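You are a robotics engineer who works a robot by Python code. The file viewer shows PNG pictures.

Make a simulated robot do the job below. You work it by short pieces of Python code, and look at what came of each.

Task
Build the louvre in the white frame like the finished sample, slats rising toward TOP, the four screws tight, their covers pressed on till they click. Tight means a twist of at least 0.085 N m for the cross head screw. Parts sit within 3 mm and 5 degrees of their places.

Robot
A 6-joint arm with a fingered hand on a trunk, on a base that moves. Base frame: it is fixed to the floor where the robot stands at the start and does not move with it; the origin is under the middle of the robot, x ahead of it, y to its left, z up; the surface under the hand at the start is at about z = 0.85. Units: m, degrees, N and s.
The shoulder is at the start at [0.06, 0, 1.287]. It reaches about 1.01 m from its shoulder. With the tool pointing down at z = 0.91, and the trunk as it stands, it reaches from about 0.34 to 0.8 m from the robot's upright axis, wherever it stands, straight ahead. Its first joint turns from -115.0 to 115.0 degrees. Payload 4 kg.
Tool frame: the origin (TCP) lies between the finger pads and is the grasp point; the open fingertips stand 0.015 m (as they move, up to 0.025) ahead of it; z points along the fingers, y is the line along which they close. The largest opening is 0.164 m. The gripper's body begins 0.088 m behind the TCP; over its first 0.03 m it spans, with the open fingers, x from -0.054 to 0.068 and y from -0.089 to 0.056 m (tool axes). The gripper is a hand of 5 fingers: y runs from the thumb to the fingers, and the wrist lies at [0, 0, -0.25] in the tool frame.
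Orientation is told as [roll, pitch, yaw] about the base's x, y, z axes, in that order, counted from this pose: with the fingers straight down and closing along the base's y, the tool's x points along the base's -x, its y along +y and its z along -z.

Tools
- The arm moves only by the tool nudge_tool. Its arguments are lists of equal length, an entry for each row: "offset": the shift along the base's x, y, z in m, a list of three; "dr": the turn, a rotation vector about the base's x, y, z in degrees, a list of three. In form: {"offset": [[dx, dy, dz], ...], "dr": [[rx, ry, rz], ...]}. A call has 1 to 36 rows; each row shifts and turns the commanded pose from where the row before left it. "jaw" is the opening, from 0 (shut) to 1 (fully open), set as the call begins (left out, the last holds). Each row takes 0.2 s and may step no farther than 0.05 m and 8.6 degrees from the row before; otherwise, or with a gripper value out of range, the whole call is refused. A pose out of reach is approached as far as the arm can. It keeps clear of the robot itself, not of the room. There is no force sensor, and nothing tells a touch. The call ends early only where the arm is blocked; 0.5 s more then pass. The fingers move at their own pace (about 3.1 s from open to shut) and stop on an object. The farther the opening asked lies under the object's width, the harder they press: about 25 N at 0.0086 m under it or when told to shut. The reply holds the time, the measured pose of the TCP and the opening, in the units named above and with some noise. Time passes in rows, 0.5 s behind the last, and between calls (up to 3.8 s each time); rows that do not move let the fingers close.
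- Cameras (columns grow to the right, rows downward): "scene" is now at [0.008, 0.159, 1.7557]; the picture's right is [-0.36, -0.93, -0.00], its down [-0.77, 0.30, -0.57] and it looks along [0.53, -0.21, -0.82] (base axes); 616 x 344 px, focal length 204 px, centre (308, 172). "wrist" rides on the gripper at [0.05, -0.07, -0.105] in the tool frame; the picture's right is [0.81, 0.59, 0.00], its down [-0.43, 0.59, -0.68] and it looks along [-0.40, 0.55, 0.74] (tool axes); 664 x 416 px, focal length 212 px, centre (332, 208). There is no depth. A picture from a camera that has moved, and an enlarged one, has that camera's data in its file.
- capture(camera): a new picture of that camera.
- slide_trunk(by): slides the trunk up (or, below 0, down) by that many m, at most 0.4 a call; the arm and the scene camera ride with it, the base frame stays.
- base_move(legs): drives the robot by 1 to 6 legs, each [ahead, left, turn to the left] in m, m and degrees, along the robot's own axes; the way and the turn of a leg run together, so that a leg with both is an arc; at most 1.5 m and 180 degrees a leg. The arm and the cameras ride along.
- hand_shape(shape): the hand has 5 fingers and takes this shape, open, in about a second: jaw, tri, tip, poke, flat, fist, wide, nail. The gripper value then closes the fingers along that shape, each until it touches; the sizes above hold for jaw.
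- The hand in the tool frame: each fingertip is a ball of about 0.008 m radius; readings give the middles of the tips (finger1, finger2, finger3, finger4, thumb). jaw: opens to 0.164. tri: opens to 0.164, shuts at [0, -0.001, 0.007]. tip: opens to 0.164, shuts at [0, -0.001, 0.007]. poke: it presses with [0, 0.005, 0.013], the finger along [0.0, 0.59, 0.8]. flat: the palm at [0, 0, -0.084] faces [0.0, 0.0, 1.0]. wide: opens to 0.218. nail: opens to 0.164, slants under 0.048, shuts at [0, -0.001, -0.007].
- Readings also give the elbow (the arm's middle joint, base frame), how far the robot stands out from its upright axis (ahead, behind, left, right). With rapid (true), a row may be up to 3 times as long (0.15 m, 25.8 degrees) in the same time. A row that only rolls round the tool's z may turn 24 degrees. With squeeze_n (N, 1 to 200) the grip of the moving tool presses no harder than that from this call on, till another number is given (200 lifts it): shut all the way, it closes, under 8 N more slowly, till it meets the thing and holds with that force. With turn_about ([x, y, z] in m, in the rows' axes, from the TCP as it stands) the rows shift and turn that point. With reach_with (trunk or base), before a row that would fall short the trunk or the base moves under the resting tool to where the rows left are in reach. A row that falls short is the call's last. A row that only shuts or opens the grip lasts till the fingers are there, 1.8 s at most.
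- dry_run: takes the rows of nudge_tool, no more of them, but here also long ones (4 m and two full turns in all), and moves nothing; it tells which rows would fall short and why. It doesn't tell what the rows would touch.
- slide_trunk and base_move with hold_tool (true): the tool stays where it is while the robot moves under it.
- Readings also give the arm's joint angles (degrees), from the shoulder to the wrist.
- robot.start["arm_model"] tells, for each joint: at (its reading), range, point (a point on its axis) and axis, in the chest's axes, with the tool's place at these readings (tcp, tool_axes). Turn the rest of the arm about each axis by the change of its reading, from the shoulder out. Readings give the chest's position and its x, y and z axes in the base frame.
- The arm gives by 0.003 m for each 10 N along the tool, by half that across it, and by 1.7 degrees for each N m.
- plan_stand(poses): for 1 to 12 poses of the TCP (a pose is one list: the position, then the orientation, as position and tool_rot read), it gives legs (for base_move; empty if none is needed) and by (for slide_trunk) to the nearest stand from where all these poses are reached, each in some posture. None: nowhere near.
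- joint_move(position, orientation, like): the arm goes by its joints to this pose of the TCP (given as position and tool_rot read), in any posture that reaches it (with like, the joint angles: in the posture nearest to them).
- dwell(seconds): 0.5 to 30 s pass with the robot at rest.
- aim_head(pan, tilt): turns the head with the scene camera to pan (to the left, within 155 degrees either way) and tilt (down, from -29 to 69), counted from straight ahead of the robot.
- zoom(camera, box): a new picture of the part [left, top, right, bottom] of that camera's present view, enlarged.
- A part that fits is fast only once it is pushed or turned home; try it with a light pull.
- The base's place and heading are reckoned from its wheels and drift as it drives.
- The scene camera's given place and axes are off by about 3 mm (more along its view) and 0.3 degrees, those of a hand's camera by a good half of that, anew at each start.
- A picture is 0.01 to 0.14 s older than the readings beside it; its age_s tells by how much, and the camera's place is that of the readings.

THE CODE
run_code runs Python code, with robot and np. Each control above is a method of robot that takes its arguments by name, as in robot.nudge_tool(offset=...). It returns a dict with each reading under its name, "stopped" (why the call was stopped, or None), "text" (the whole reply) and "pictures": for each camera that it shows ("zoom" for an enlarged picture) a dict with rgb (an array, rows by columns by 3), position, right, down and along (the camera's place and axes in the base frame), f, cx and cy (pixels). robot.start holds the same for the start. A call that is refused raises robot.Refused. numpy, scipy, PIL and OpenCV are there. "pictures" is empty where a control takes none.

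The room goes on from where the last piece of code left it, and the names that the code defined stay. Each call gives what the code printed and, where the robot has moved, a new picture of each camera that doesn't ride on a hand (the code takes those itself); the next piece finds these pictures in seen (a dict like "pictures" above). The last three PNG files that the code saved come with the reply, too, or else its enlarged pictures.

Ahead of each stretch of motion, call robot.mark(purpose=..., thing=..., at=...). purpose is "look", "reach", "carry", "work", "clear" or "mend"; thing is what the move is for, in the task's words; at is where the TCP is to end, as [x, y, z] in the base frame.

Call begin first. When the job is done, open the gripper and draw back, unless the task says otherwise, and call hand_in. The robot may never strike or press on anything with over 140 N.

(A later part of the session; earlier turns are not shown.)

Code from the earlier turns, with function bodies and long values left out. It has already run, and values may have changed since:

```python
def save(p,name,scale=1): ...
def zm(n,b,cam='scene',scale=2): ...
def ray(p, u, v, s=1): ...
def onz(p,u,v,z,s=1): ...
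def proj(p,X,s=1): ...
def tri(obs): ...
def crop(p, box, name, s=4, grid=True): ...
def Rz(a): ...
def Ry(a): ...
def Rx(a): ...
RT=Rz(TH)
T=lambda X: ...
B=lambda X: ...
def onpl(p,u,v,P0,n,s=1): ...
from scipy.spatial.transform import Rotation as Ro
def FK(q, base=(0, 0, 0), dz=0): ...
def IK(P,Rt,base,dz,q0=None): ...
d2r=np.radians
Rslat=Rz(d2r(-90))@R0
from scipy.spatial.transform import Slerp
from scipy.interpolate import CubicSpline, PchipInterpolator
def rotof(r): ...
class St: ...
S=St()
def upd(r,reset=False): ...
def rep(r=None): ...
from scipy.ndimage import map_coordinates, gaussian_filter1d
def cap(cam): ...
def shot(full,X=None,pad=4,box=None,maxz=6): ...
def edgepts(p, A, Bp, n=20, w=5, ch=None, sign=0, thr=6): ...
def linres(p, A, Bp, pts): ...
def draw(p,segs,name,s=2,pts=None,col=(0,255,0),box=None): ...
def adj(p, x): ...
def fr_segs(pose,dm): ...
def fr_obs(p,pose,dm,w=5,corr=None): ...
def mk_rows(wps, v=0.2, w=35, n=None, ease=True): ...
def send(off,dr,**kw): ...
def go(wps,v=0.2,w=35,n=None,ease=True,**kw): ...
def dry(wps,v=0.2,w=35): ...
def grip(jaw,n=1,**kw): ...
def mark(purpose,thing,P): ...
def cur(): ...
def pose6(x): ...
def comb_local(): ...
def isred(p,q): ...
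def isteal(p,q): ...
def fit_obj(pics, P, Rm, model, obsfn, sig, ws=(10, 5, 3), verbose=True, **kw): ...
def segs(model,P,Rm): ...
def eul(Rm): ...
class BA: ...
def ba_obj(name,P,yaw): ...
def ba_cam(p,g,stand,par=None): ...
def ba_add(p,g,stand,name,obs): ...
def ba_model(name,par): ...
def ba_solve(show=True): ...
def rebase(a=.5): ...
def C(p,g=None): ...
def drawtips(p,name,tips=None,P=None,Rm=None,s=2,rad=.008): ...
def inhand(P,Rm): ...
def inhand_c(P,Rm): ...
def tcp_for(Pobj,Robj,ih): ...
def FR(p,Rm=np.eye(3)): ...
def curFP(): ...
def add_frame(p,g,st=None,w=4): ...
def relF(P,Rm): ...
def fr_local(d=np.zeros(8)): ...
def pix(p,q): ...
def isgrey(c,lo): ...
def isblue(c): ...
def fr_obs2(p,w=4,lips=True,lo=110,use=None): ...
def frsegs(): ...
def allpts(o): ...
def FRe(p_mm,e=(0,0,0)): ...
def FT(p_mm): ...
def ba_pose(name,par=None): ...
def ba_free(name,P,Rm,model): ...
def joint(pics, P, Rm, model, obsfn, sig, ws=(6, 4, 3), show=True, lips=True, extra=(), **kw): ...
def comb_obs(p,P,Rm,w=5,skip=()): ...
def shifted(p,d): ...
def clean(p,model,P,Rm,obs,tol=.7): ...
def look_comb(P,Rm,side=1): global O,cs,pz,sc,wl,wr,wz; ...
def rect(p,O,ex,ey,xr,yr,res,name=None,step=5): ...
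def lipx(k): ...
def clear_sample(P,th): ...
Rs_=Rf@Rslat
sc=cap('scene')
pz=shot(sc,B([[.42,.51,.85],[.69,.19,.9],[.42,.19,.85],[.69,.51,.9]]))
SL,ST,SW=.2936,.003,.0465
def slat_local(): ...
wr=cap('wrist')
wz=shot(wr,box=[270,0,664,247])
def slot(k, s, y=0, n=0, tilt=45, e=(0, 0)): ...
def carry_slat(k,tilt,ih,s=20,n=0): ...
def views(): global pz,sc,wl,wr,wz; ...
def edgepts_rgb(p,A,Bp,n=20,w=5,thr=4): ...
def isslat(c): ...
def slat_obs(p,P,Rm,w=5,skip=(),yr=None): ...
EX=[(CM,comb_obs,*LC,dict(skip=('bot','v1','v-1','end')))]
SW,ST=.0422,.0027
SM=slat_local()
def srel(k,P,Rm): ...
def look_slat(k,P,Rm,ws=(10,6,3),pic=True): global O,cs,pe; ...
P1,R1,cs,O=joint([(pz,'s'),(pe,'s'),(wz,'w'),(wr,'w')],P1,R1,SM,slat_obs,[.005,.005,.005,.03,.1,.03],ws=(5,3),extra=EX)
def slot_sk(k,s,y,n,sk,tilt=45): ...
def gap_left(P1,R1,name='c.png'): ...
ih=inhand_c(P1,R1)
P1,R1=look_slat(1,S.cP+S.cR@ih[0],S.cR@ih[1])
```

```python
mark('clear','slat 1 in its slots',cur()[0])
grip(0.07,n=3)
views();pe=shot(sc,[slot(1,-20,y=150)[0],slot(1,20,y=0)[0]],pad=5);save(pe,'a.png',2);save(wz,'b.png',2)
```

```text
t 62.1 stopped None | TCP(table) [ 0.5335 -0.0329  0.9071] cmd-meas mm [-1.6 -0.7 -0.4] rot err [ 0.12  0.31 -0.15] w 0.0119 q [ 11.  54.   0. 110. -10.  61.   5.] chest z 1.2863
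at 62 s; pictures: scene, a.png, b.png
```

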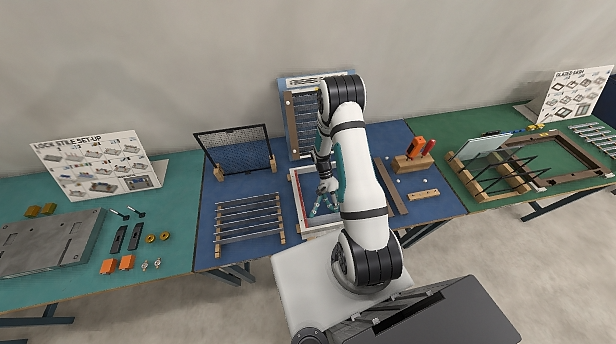

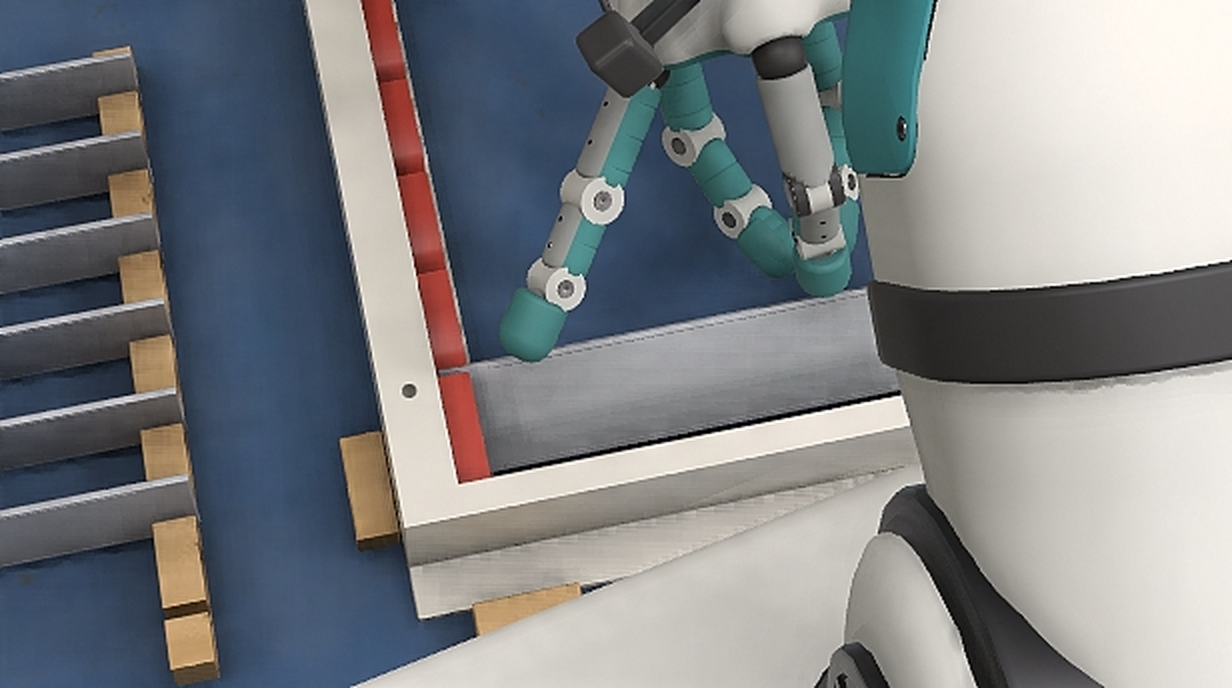

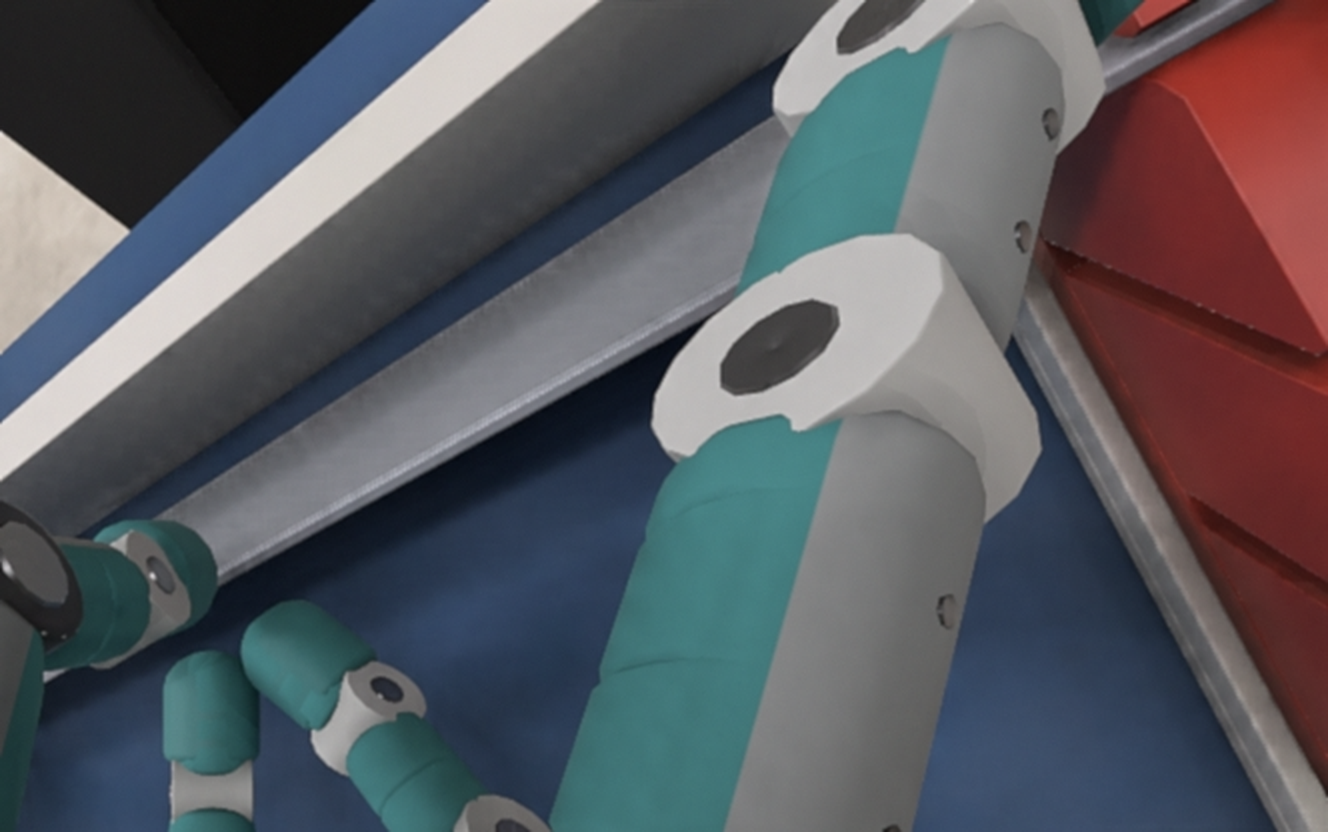

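```python
P1,R1,cs,O=joint([(pz,'s'),(pe,'s'),(wz,'w'),(wr,'w')],*slot(1,-39,n=1),SM,slat_obs,[.005,.001,.005,.03,.1,.03],ws=(8,5,3),extra=EX,skip=('end',));srel(1,P1,R1)
def mk_rows(wps,v=0.2,w=35,n=None,ease=True):
    Ps=[T(S.cP)]+[np.array(p,float) for p,_ in wps]; Rs=[RT.T@S.cR]+[r for _,r in wps]
    seg=[]
    for i in range(len(wps)):
        a=np.degrees(np.linalg.norm(Ro.from_matrix(Rs[i+1]@Rs[i].T).as_rotvec()))
        seg.append(max(np.linalg.norm(Ps[i+1]-Ps[i])/v,a/w,1e-4))
    t=np.r_[0,np.cumsum(seg)]
    fP=PchipInterpolator(t,np.array(Ps)); sl=Slerp(t,Ro.from_matrix(np.array(Rs)))
    N=n or max(1,int(np.ceil(t[-1]/0.2+((3.2 if v>=.12 and t[-1]>1.2 else 1.5) if ease else 0))))
    while True:
        wt=np.ones(N)
        if ease and N>=4:
            wt[0]=.5;wt[-1]=.35
            if N>=7: wt[-2]=.7;wt[1]=.85
            if N>=10 and v>=.12: wt[-5:]=[.85,.65,.42,.22,.07]
        s=np.clip(np.r_[0,np.cumsum(wt)]/wt.sum()*t[-1],0,t[-1])
        P=fP(s);Rr=sl(s)
        off=B(np.diff(P,axis=0)); dr=B(np.degrees((Rr[1:]*Rr[:-1].inv()).as_rotvec()))
        if np.linalg.norm(off,axis=1).max()<0.0495 and np.linalg.norm(dr,axis=1).max()<8.5: break
        N+=1
    return off,dr
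RU=[.4570,.4932,.5292,.5650,.6012,.6370,.6735];RV=[.3553,.3552,.3549,.3546,.3542,.3539,.3537]
def pick_slat(k,sq=12):
    Pg=np.array([RU[k-1]+.0008,RV[k-1],.8958]);mark('reach','slat %d in the rack'%k,Pg);p0,r0=cur()
    back=-r0[:,2];th=np.degrees(np.arctan2(back[0],back[2]))
    m1=p0+back*.012+[0,.004,.016]
    go([(m1,r0),([.65*p0[0]+.35*Pg[0],.12,.955],Ry(d2r(th*.55))@Rs_),(Pg+[0,-.03,.05],Ry(d2r(th*.05))@Rs_),(Pg+[0,0,.022],Rs_),(Pg,Rs_)],v=.2,jaw=.12)
    r=grip(0,n=2,squeeze_n=sq);print(r['fingertips'])
IH1=(np.array([.0003,-.0014,.0373]),Rslat.T@Ry(d2r(2)))
pick_slat(2)
carry_slat(2,45,IH1,s=20,n=1)
P1,R1=look_slat(2,S.P+S.R@IH1[0],S.R@IH1[1]);gap_left(P1,R1);print(inhand(P1,R1)[0])
```

```text
res [('scene', 32, 0.13, 222, 0.09), ('scene', 64, 1.92, 141, 0.12), ('wrist', 75, 0.08, 53, 0.17), ('wrist', 77, 0.08, 88, 0.07)] cam shifts {'s': array([-0. ,  0.1, -0.1]), 'w': array([1.3, 2. , 0.6])}
  rel frame [-142.4    0.     9.6] [ 0.26 46.95  0.16] sd [0.27 1.   0.36] [0.29 0.25 0.17]
  slot 1: s -39.9 n 0.68 y 0.00 tilt 46.9 | left end ds 0.38 dn -0.26
t 65.8 stopped None | TCP(table) [0.4951 0.355  0.8969] cmd-meas mm [-1.1  0.2 -1.1] rot err [ 0.2  -0.   -0.21] w 0.0195 q [-45.  42.   0. 121.  -0.  17.  55.] chest z 1.287
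t 67.3 stopped None | TCP(table) [0.4943 0.3545 0.8973] cmd-meas mm [-0.3  0.7 -1.5] rot err [ 0.3  -0.1  -0.21] w 0.0 q [-45.  42.   0. 121.  -0.  17.  55.] chest z 1.287
[[0.1019, -0.0327, -0.0023], [0.0064, 0.0072, 0.0081], [-0.0058, 0.0067, 0.0083], [-0.1069, -0.0347, -0.0052], [0.0001, -0.0065, 0.0057]]
t 71.3 stopped None | TCP(table) [ 0.5978 -0.0356  0.93  ] cmd-meas mm [-0.5  0.5 -1.8] rot err [0.2  0.4  0.18] w 0.0 q [ 15.  54.   0. 101.  -4.  68.  -2.] chest z 1.2865
  res [('scene', 105, 0.08, 215, 0.09), ('scene', 107, 0.06, 156, 0.17), ('wrist', 80, 0.1, 43, 0.14), ('wrist', 83, 0.08, 105, 0.12)] cam shifts {'s': array([ 0. ,  0. , -0.1]), 'w': array([1. , 0.8, 0.6])}
  rel frame [-58.1  -0.4  51.2] [-0.62 46.96 -0.85] sd [0.26 0.21 0.18] [0.09 0.17 0.11]
  slot 2: s 19.6 n 1.34 y -0.42 tilt 47.0 | left end ds -0.06 dn 1.48
  seen gap lower 1.05 upper 1.77 | true gap at lower corner 0.71 upper 0.08 | model gap 1.09 corner z 50.1
[ 0.0004 -0.0005  0.0393]
at 71 s; pictures: scene, a.png, b.png, c.png
```

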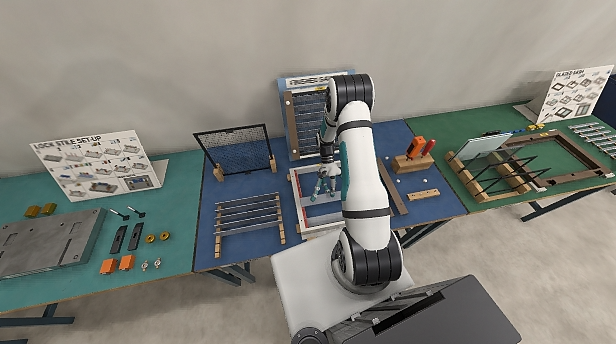

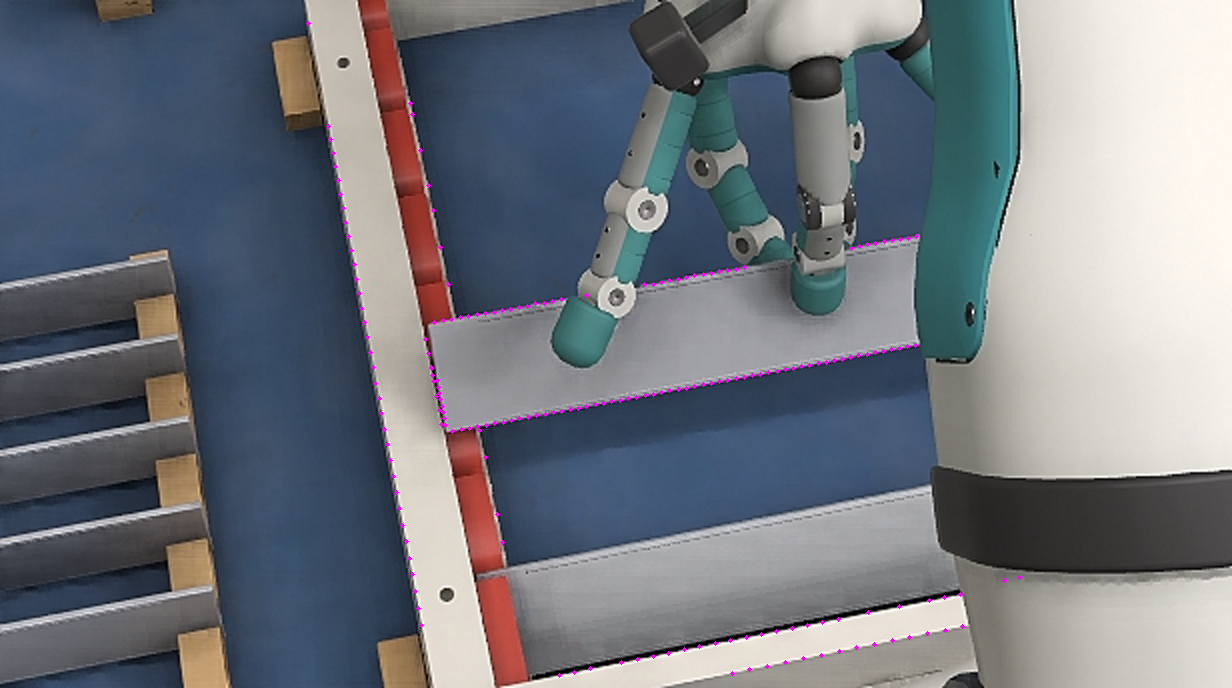

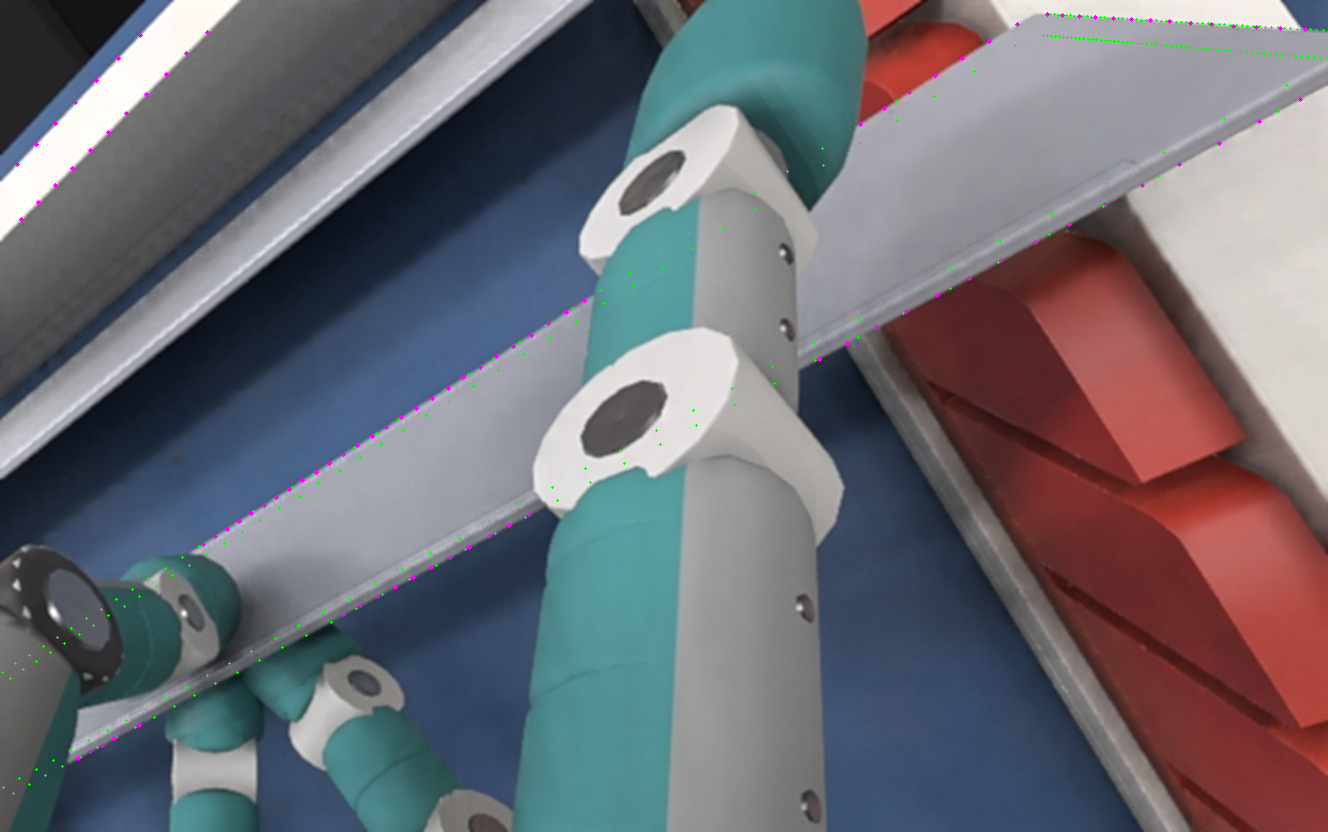

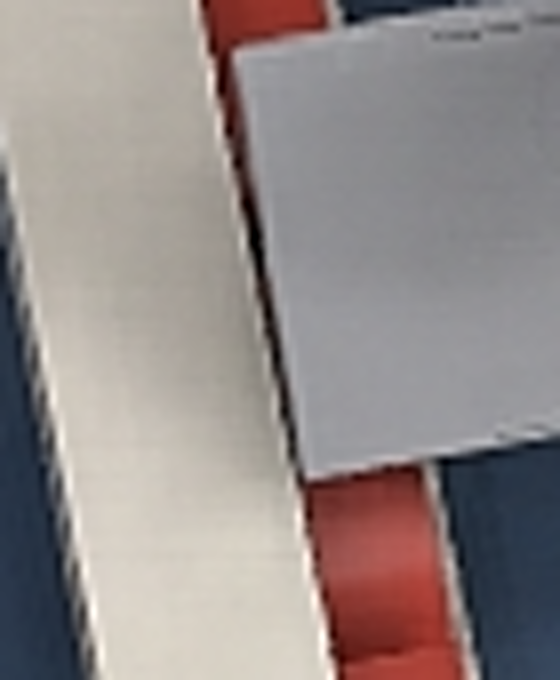

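```python
ih=inhand_c(P1,R1)
go([tcp_for(*slot(2,8,y=-.45,n=1.6,tilt=46),ih)],v=.025,w=4)
P1,R1=look_slat(2,S.cP+S.cR@ih[0],S.cR@ih[1]);gap_left(P1,R1)
```

```text
t 72.3 stopped None | TCP(table) [ 0.5882 -0.0351  0.9198] cmd-meas mm [ 0.5 -0.   0.5] rot err [ 0.32 -0.16 -0.02] w 0.0 q [ 15.  54.   0. 102.  -4.  65.  -2.] chest z 1.2865
  res [('scene', 107, 0.09, 228, 0.1), ('scene', 107, 0.08, 167, 0.14), ('wrist', 82, 0.1, 44, 0.14), ('wrist', 81, 0.1, 117, 0.13)] cam shifts {'s': array([ 0. ,  0.1, -0.1]), 'w': array([ 0.9,  0.6, -0.6])}
  rel frame [-65.8  -0.4  42.6] [ 0.1  46.54 -0.2 ] sd [0.24 0.21 0.18] [0.1  0.16 0.12]
  slot 2: s 8.1 n 1.96 y -0.41 tilt 46.5 | left end ds 0.62 dn 0.37
  seen gap lower 0.76 upper 1.38 | true gap at lower corner 0.75 upper 0.09 | model gap 1.09 corner z 42.8
at 72 s; pictures: scene, a.png, b.png, c.png
```

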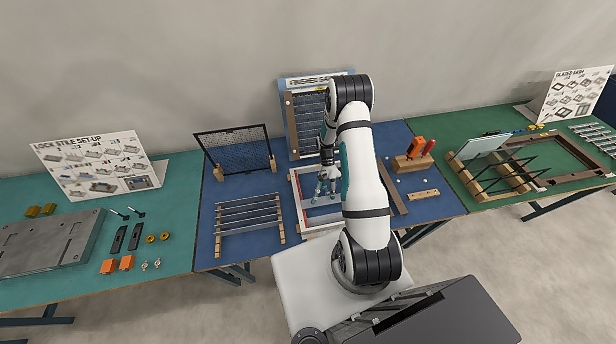

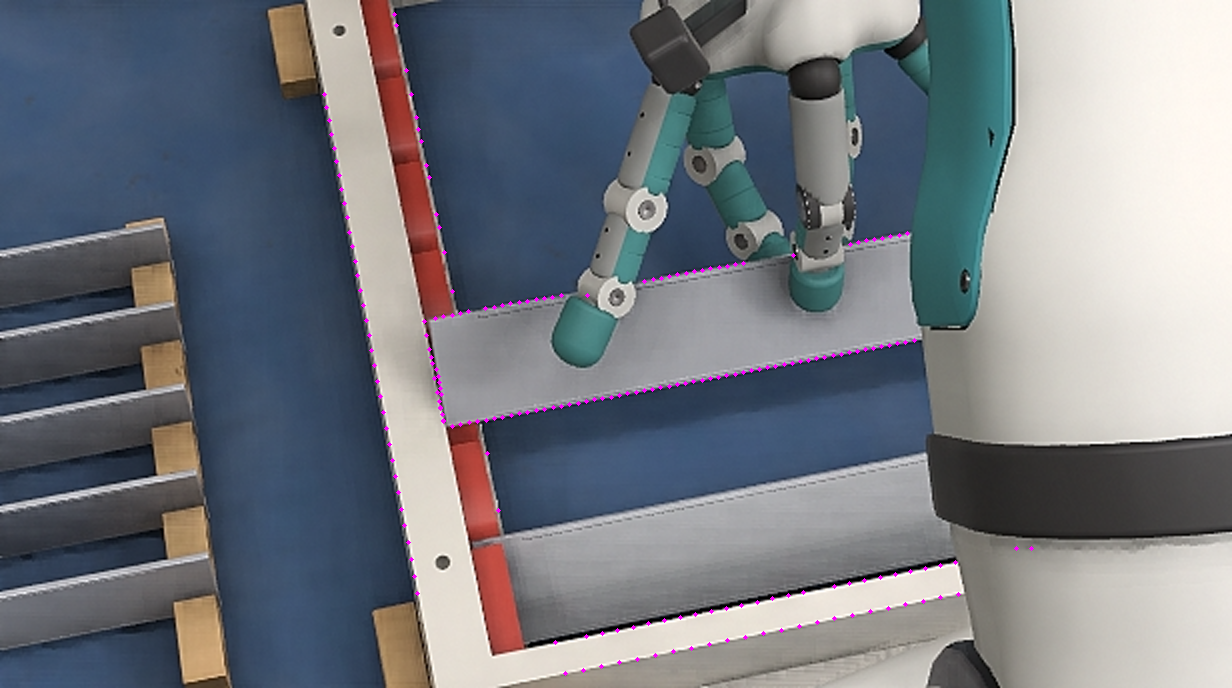

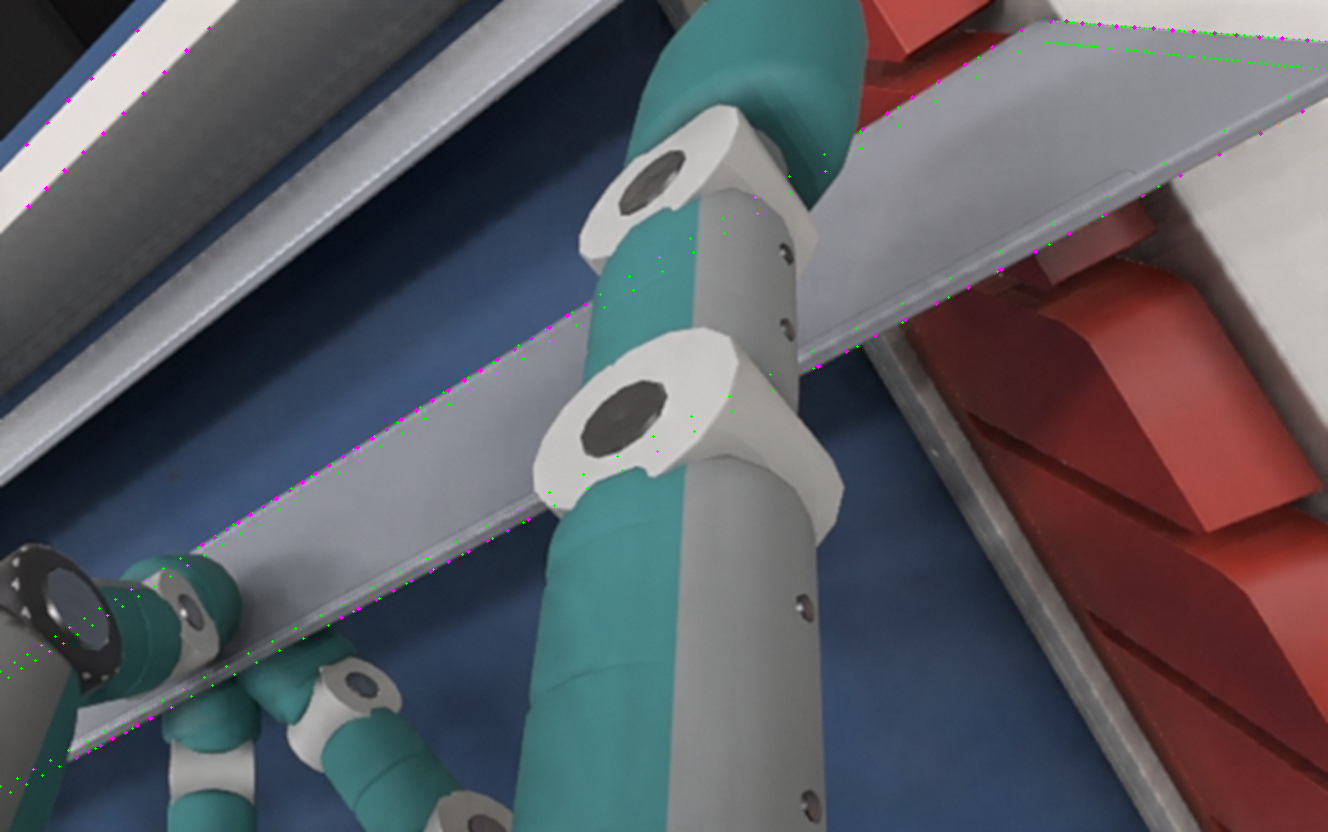

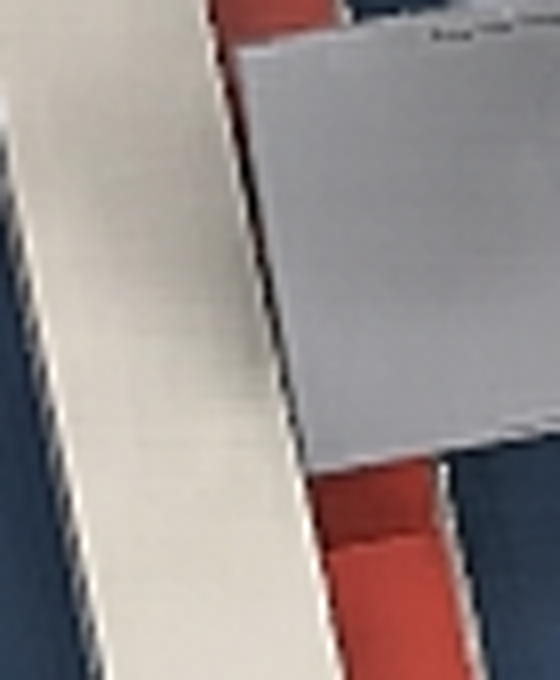

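```python
ih=inhand_c(P1,R1)
go([tcp_for(*slot(2,1,y=-.55,n=1.5,tilt=46),ih),tcp_for(*slot(2,-13,y=-.55,n=.9,tilt=45.5),ih)],v=.035,w=4)
P1,R1=look_slat(2,S.cP+S.cR@ih[0],S.cR@ih[1],pic=False)
def seat_check(k):
    global pe,cs,O
    views();pe=shot(sc,[slot(k,-20,y=150)[0],slot(k,20,y=0)[0]],pad=5);save(pe,'a.png',2)
    P1,R1,cs,O=joint([(pz,'s'),(pe,'s'),(wz,'w'),(wr,'w')],*slot(k,-39.5,n=.8,tilt=46),SM,slat_obs,[.005,.001,.005,.03,.03,.03],ws=(6,3),extra=EX,skip=('end',));draw(cs[2],segs(SM,P1,R1),'b.png');return srel(k,P1,R1)
if S.sr[0]<-9 and abs(S.sr[4])<3.5:
    mark('clear','slat 2 in its slots',cur()[0]);grip(0.07,n=3);seat_check(2)
```

```text
t 73.7 stopped None | TCP(table) [ 0.5778 -0.0367  0.9091] cmd-meas mm [-5.2  1.8 -2.5] rot err [-0.06  0.2  -0.04] w 0.0 q [ 15.  54.   0. 105.  -4.  62.  -3.] chest z 1.288
  res [('scene', 103, 0.16, 223, 0.09), ('scene', 108, 0.28, 155, 0.13), ('wrist', 75, 0.16, 32, 0.16), ('wrist', 62, 0.2, 85, 0.07)] cam shifts {'s': array([0.1, 0.1, 0. ]), 'w': array([ 2. ,  0.5, -0.1])}
  rel frame [-76.5   0.4  33.3] [ 4.91 43.86 -0.91] sd [0.25 0.22 0.2 ] [0.11 0.19 0.12]
  slot 2: s -6.0 n 0.95 y 0.42 tilt 43.8 | left end ds 14.22 dn 1.40
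at 74 s; pictures: scene, 255_zoom.png, 256_zoom.png, 257_zoom.png
```

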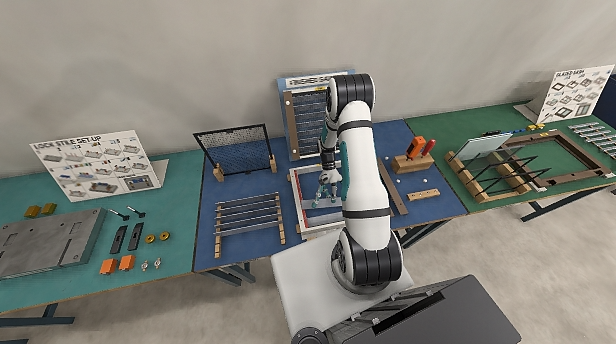

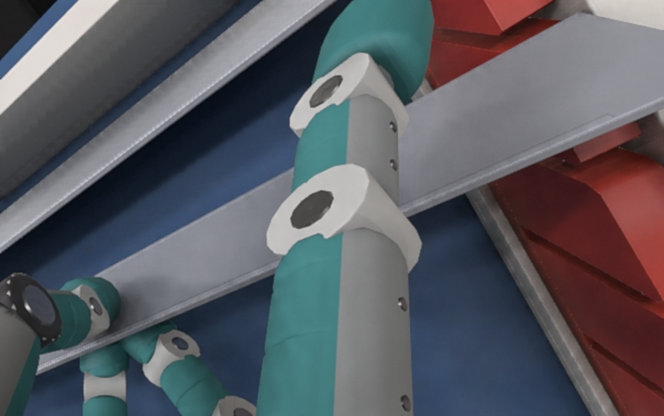

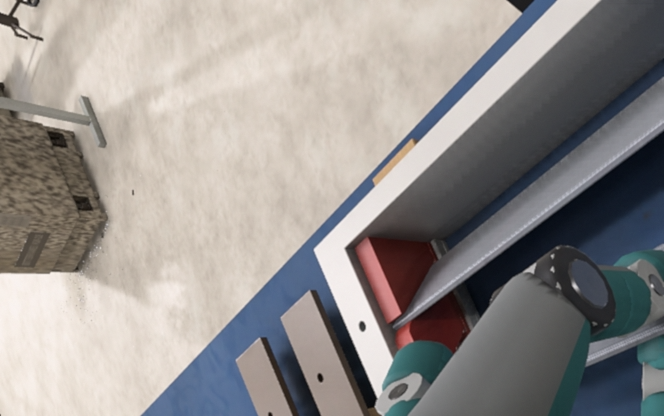

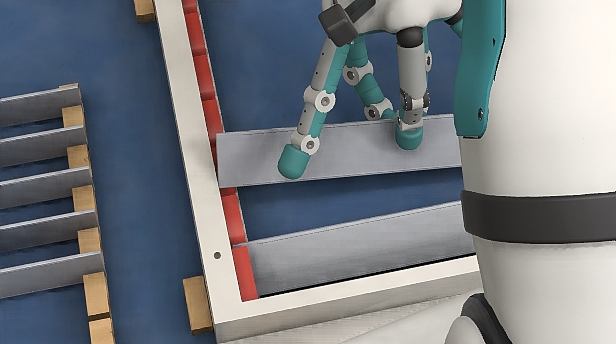

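```python
ih=inhand(P1,R1);print(ih[0])
wps=[tcp_for(*slot_sk(2,1,.3,.9,3,45),ih),tcp_for(*slot_sk(2,9,0,.5,.6,45),ih),tcp_for(*slot_sk(2,11,-.5,.3,.6,45.5),ih)]
mark('mend','slat 2, wedged askew',wps[-1][0])
go(wps,v=.03,w=10)
P1,R1=look_slat(2,*slot(2,11,-.5,.3));gap_left(P1,R1)
```

```text
[ 0.0026 -0.0025  0.0359]
t 75.2 stopped None | TCP(table) [ 0.5916 -0.0344  0.9208] cmd-meas mm [-1.4 -0.2  0.1] rot err [-0.19  0.19  0.07] w 0.0 q [ 12.  54.   0. 102.  -7.  66.  -1.] chest z 1.2875
  res [('scene', 101, 0.07, 229, 0.1), ('scene', 100, 0.08, 161, 0.12), ('wrist', 67, 0.11, 39, 0.17), ('wrist', 71, 0.12, 90, 0.11)] cam shifts {'s': array([ 0.1,  0. , -0.1]), 'w': array([0.2, 0.2, 0.2])}
  rel frame [-63.9   1.5  44.6] [-0.57 47.8  -1.58] sd [0.26 0.31 0.2 ] [0.11 0.2  0.13]
  slot 2: s 10.9 n 1.93 y 1.48 tilt 47.8 | left end ds 1.39 dn 2.78
  seen gap lower 0.63 upper 1.78 | true gap at lower corner 0.60 upper 0.47 | model gap -0.68 corner z 43.6
at 75 s; pictures: scene, a.png, b.png, c.png
```

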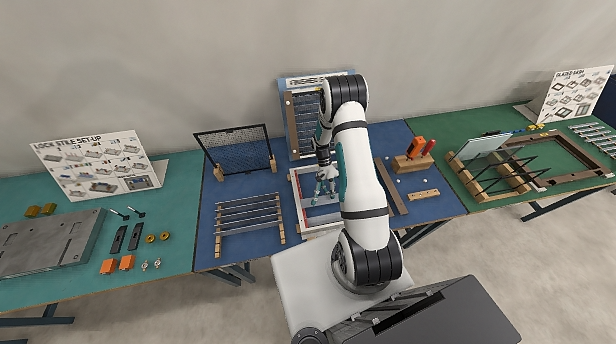

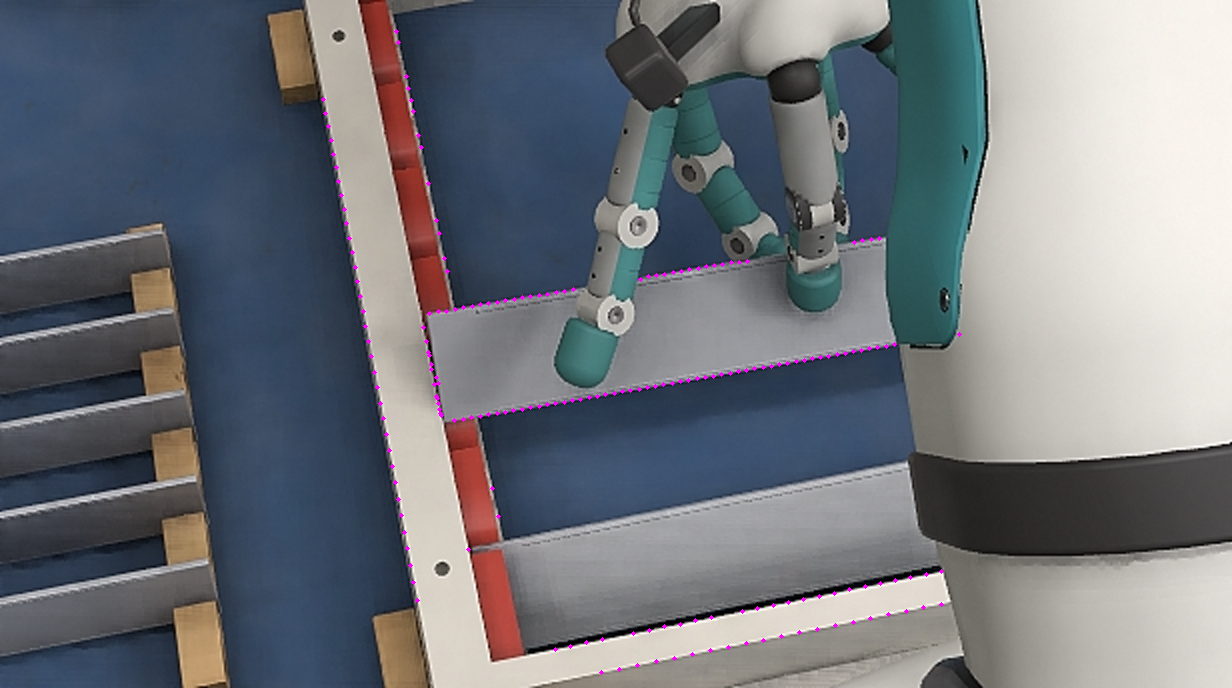

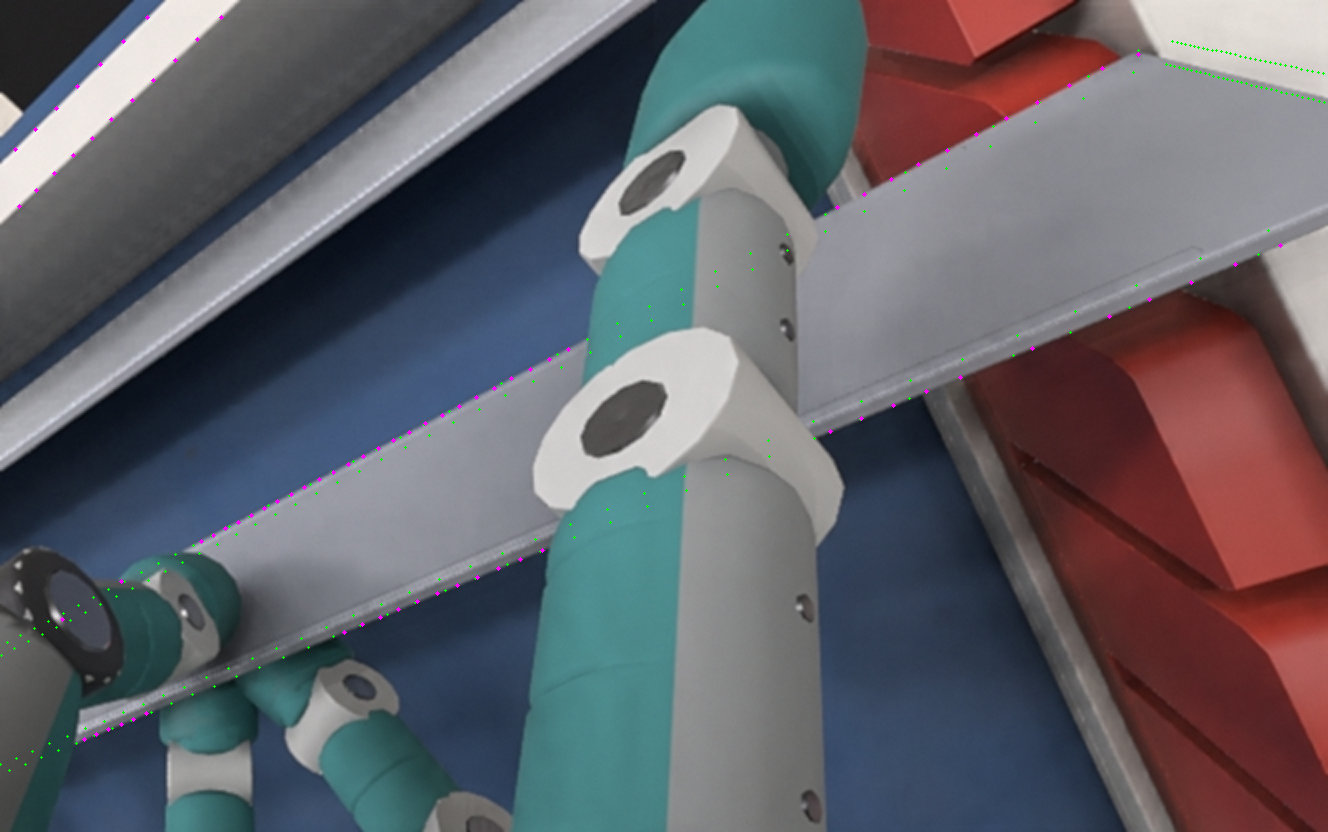

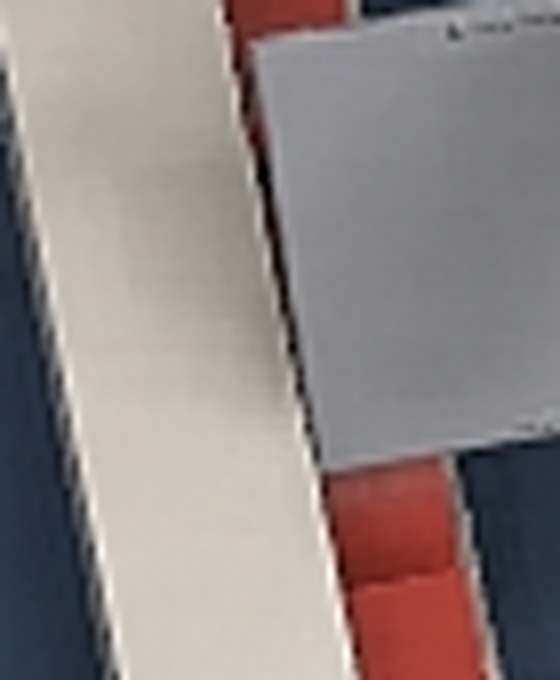

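```python
def edge_first(p,A,Bp,inn,n=16,w=5,thr=7):
    im=p['rgb'].astype(float);H,W=im.shape[:2];out=[]
    X=np.linspace(A,Bp,n);q=proj(p,X);e=proj(p,X+(Bp-A)*1e-3)-q;e/=np.linalg.norm(e,axis=1)[:,None]
    s=np.arange(-w-2,w+2.01,.25);qi0=proj(p,inn)
    for Xi,qi,ei in zip(X,q,e):
        if (Xi-p['position'])@p['along']<.01 or not(2<qi[0]<W-2 and 2<qi[1]<H-2): continue
        nn=np.array([-ei[1],ei[0]]);nn*=-np.sign(nn@(qi0-qi))   # outward
        xy=qi+np.outer(s,nn)[None]+np.array([-2,-1,0,1,2])[:,None,None]*ei
        pr=np.stack([map_coordinates(im[...,k],[xy[...,1]-.5,xy[...,0]-.5],order=1,mode='nearest').mean(0) for k in range(3)])
        d=np.sqrt((gaussian_filter1d(pr,2.2,axis=1,order=1)**2).mean(0))*4
        t=max(thr,.33*d[6:-6].max());ks=[k for k in range(8,len(s)-8) if d[k]>t and d[k]>=d[k-1] and d[k]>d[k+1]]
        if not ks: continue
        k=ks[0];dk=(d[k-1]-d[k+1])/(2*(d[k-1]-2*d[k]+d[k+1])-1e-9);pt=qi+nn*(s[k]+dk*.25)
        if isslat(pix(p,(pt-nn*3)[None]))[0] and not isteal(p,(pt+nn*2)[None])[0]: out.append(pt)
    return np.array(out).reshape(-1,2)
_slat_obs=slat_obs
def slat_obs(p,P,Rm,w=5,skip=()):
    sc_=p['f']/np.linalg.norm(p['position']-P)/1500
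    out=_slat_obs(p,P,Rm,w=w,skip=('end',)+tuple(skip))
    if 'end' in skip: return out
    cl=Rm.T@(p['position']-P);s=int(np.sign(cl[0]));nm='end%d1'%(-s if cl[1]>SL/2 else s)
    j=[i for i,m in enumerate(SM) if m[0]==nm][0];a,b=SM[j][1:]
    q=edge_first(p,P+Rm@a,P+Rm@b,P+Rm@np.array([0,SL/2-.01,SW/2]),n=20,w=w*(2 if p['cam']=='wrist' and w>5 else 1))
    if len(q)>=4: out.append((j,q))
    return out
def refit(k,P,Rm,ws=(10,6,3)):
    global cs,O
    P1,R1,cs,O=joint([(pz,'s'),(pe,'s'),(wz,'w'),(wr,'w')],P,Rm,SM,slat_obs,[.005,.005,.005,.03,.15,.03],ws=ws,extra=EX)
    S.sr=srel(k,P1,R1);print('   ends',[[(len(q),round(float(np.median(linres(c,P1+R1@SM[j][1],P1+R1@SM[j][2],q))),2)) for j,q in o if SM[j][0][:3]=='end'] for c,(o,_) in zip(cs,O)])
    return P1,R1
def look_slat(k,P,Rm,ws=(10,6,3),pic=True):
    global pe
    views();pe=shot(sc,[P+Rm@np.array([0,.15,0]),P+Rm@np.array([0,0,.04])],pad=5)
    P1,R1=refit(k,P,Rm,ws)
    if pic: draw(cs[2],segs(SM,P1,R1),'b.png',pts=allpts(O[2]))
    return P1,R1
P1,R1=refit(2,P1,R1);gap_left(P1,R1);draw(cs[2],segs(SM,P1,R1),'b.png',pts=allpts(O[2]))
```

```text
res [('scene', 111, 0.08, 228, 0.13), ('scene', 111, 0.1, 161, 0.12), ('wrist', 78, 0.13, 39, 0.21), ('wrist', 80, 0.1, 96, 0.12)] cam shifts {'s': array([ 0.1,  0. , -0. ]), 'w': array([0.6, 0.4, 0.1])}
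  rel frame [-63.9  -0.2  44.5] [-0.87 48.04 -1.8 ] sd [0.27 0.16 0.19] [0.09 0.19 0.12]
  slot 2: s 10.8 n 2.05 y -0.22 tilt 48.0 | left end ds 1.02 dn 3.14
   ends [[(20, -0.2)], [(20, -0.72)], [(12, 0.13)], [(12, 0.15)]]
  seen gap lower 0.64 upper 1.77 | true gap at lower corner 0.64 upper 0.50 | model gap 0.97 corner z 43.0
at 75 s; pictures: c.png, b.png
```

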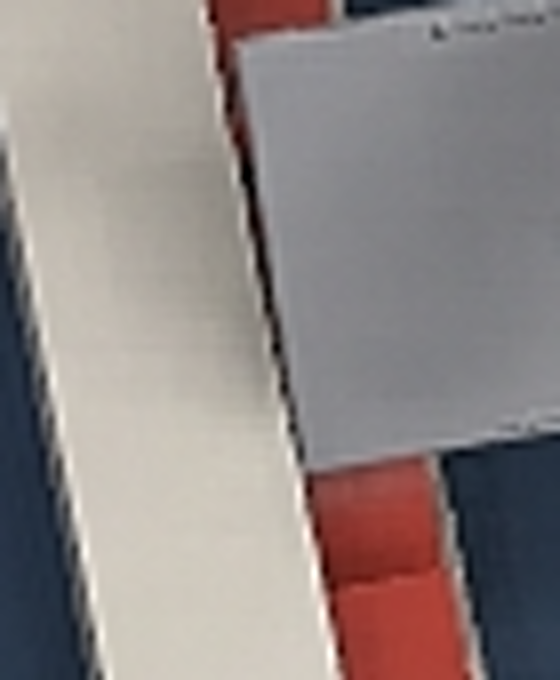

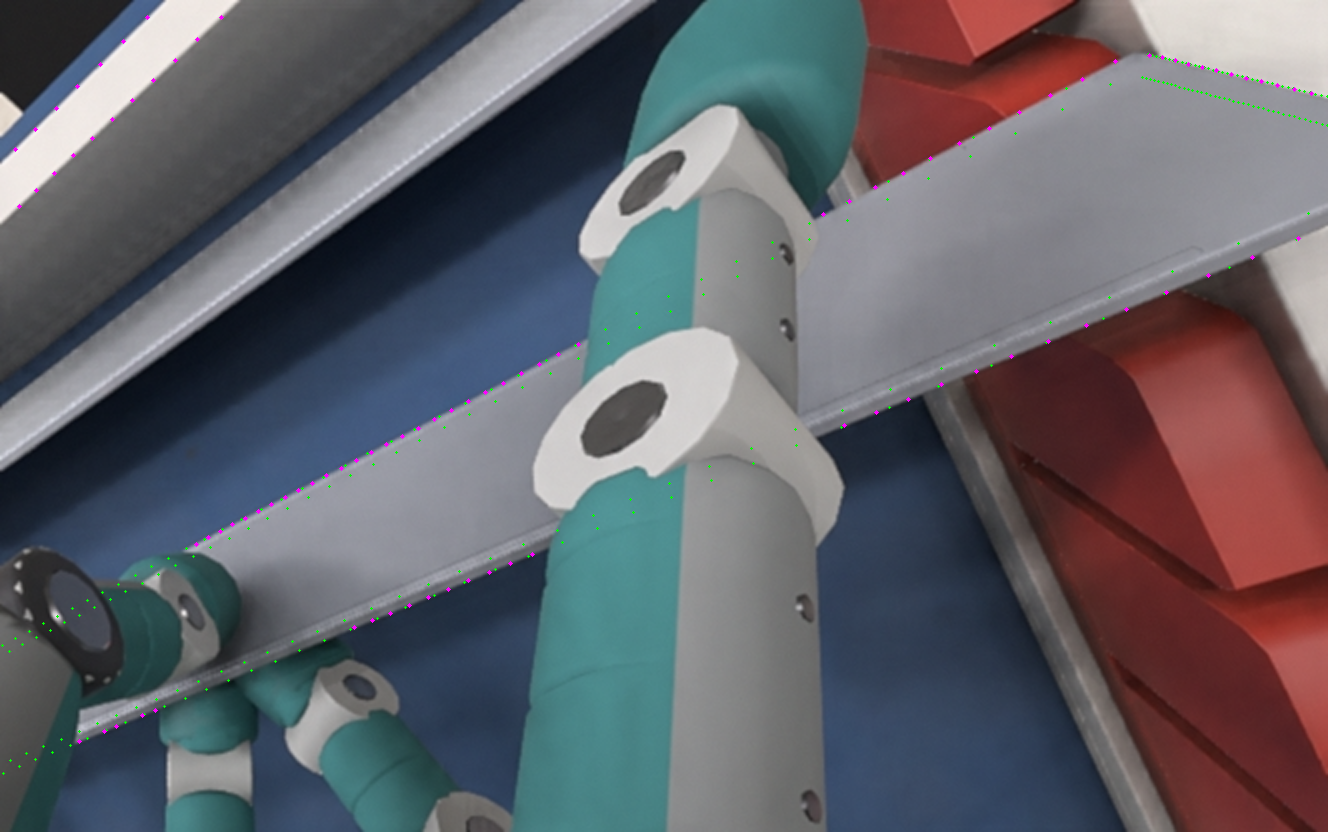

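```python
ih=inhand_c(P1,R1)
go([tcp_for(*slot(2,10,y=-.65,n=.2,tilt=46),ih)],n=4,squeeze_n=22,jaw=0)
P1,R1=look_slat(2,S.cP+S.cR@ih[0],S.cR@ih[1]);gap_left(P1,R1)
```

```text
t 76.4 stopped None | TCP(table) [ 0.5874 -0.0346  0.9225] cmd-meas mm [-0.1 -0.2 -0. ] rot err [ 0.18  0.23 -0.15] w 0.0 q [ 12.  52.   0. 105.  -8.  63.  -1.] chest z 1.2875
  res [('scene', 107, 0.13, 230, 0.11), ('scene', 110, 0.18, 163, 0.13), ('wrist', 81, 0.1, 47, 0.22), ('wrist', 82, 0.1, 110, 0.1)] cam shifts {'s': array([ 0.1,  0.1, -0. ]), 'w': array([1. , 0.4, 0.4])}
  rel frame [-66.4  -1.3  45. ] [-1.5  46.05 -1.67] sd [0.26 0.16 0.2 ] [0.1  0.19 0.12]
  slot 2: s 9.4 n -0.11 y -1.29 tilt 46.1 | left end ds -0.83 dn 2.95
   ends [[(20, -0.32)], [(20, -0.62)], [(13, 0.14)], [(12, 0.16)]]
  seen gap lower 1.62 upper 2.81 | true gap at lower corner 1.78 upper 1.56 | model gap 2.02 corner z 42.3
at 76 s; pictures: scene, b.png, c.png
```

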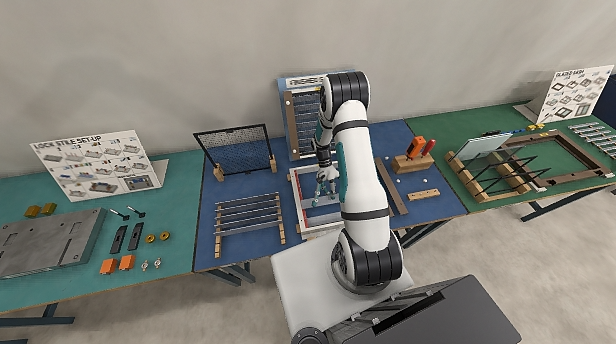

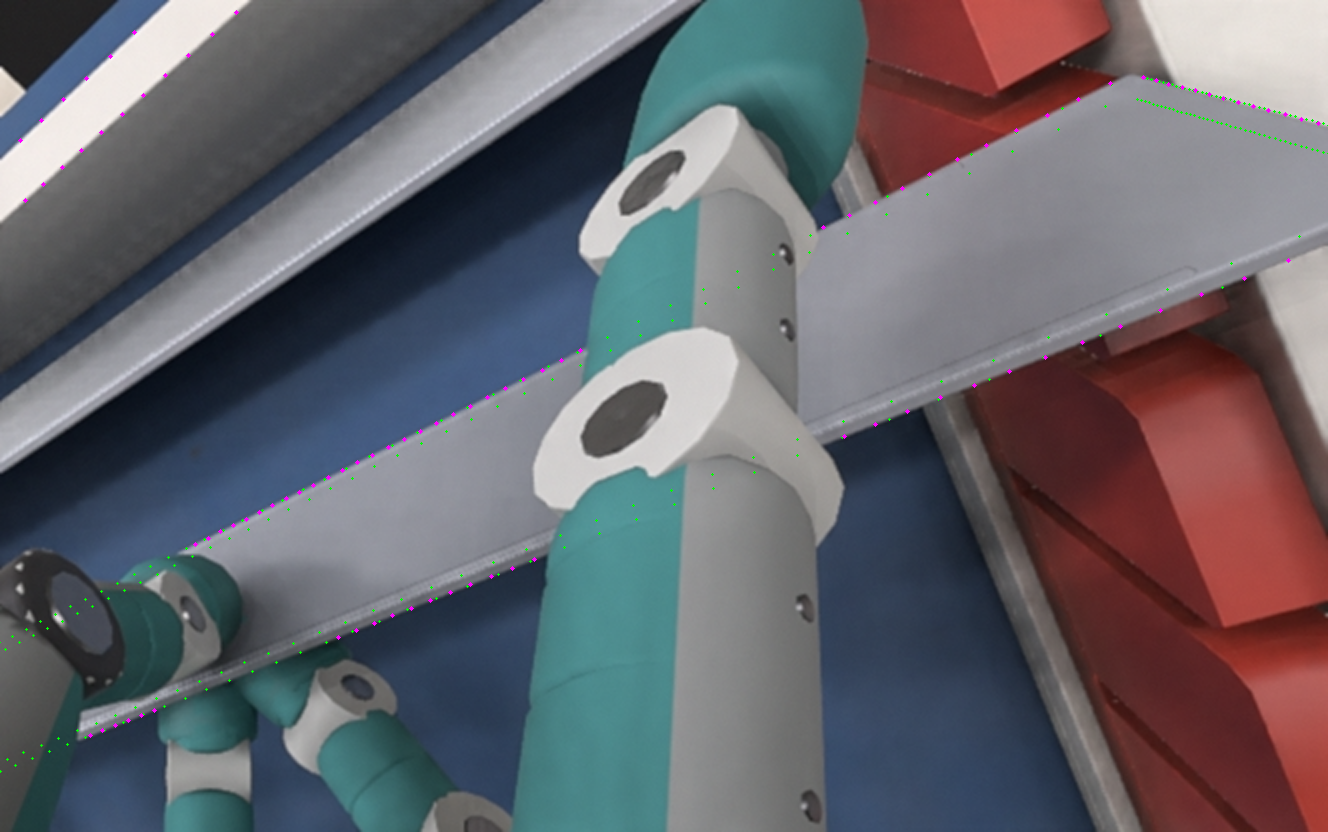

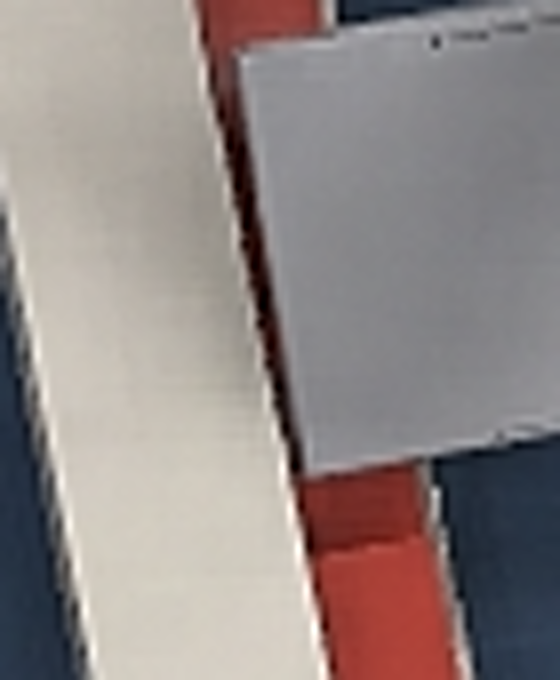

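```python
ih=inhand_c(P1,R1)
go([tcp_for(*slot(2,11,y=-.6,n=0,tilt=46,e=(0,-.7)),ih),tcp_for(*slot(2,8.5,y=-.6,n=.2,tilt=46),ih)],n=5)
P1,R1=look_slat(2,S.cP+S.cR@ih[0],S.cR@ih[1]);gap_left(P1,R1)
```

```text
t 77.9 stopped None | TCP(table) [ 0.5879 -0.0347  0.9214] cmd-meas mm [-1.1  0.4  0.3] rot err [0.22 0.16 0.03] w 0.0 q [ 12.  52.   0. 105.  -8.  62.  -2.] chest z 1.2875
  res [('scene', 106, 0.11, 230, 0.11), ('scene', 108, 0.18, 162, 0.12), ('wrist', 82, 0.12, 51, 0.22), ('wrist', 81, 0.09, 126, 0.13)] cam shifts {'s': array([ 0.1,  0.1, -0. ]), 'w': array([1.4, 0.5, 0.5])}
  rel frame [-66.3  -0.9  43.5] [-0.44 46.01 -0.57] sd [0.26 0.15 0.2 ] [0.1  0.18 0.12]
  slot 2: s 8.5 n 0.99 y -0.92 tilt 46.0 | left end ds -0.09 dn 1.02
   ends [[(19, -0.25)], [(20, -0.6)], [(13, 0.12)], [(13, 0.1)]]
  seen gap lower 1.35 upper 2.60 | true gap at lower corner 1.40 upper 1.33 | model gap 1.63 corner z 42.8
at 78 s; pictures: scene, b.png, c.png
```

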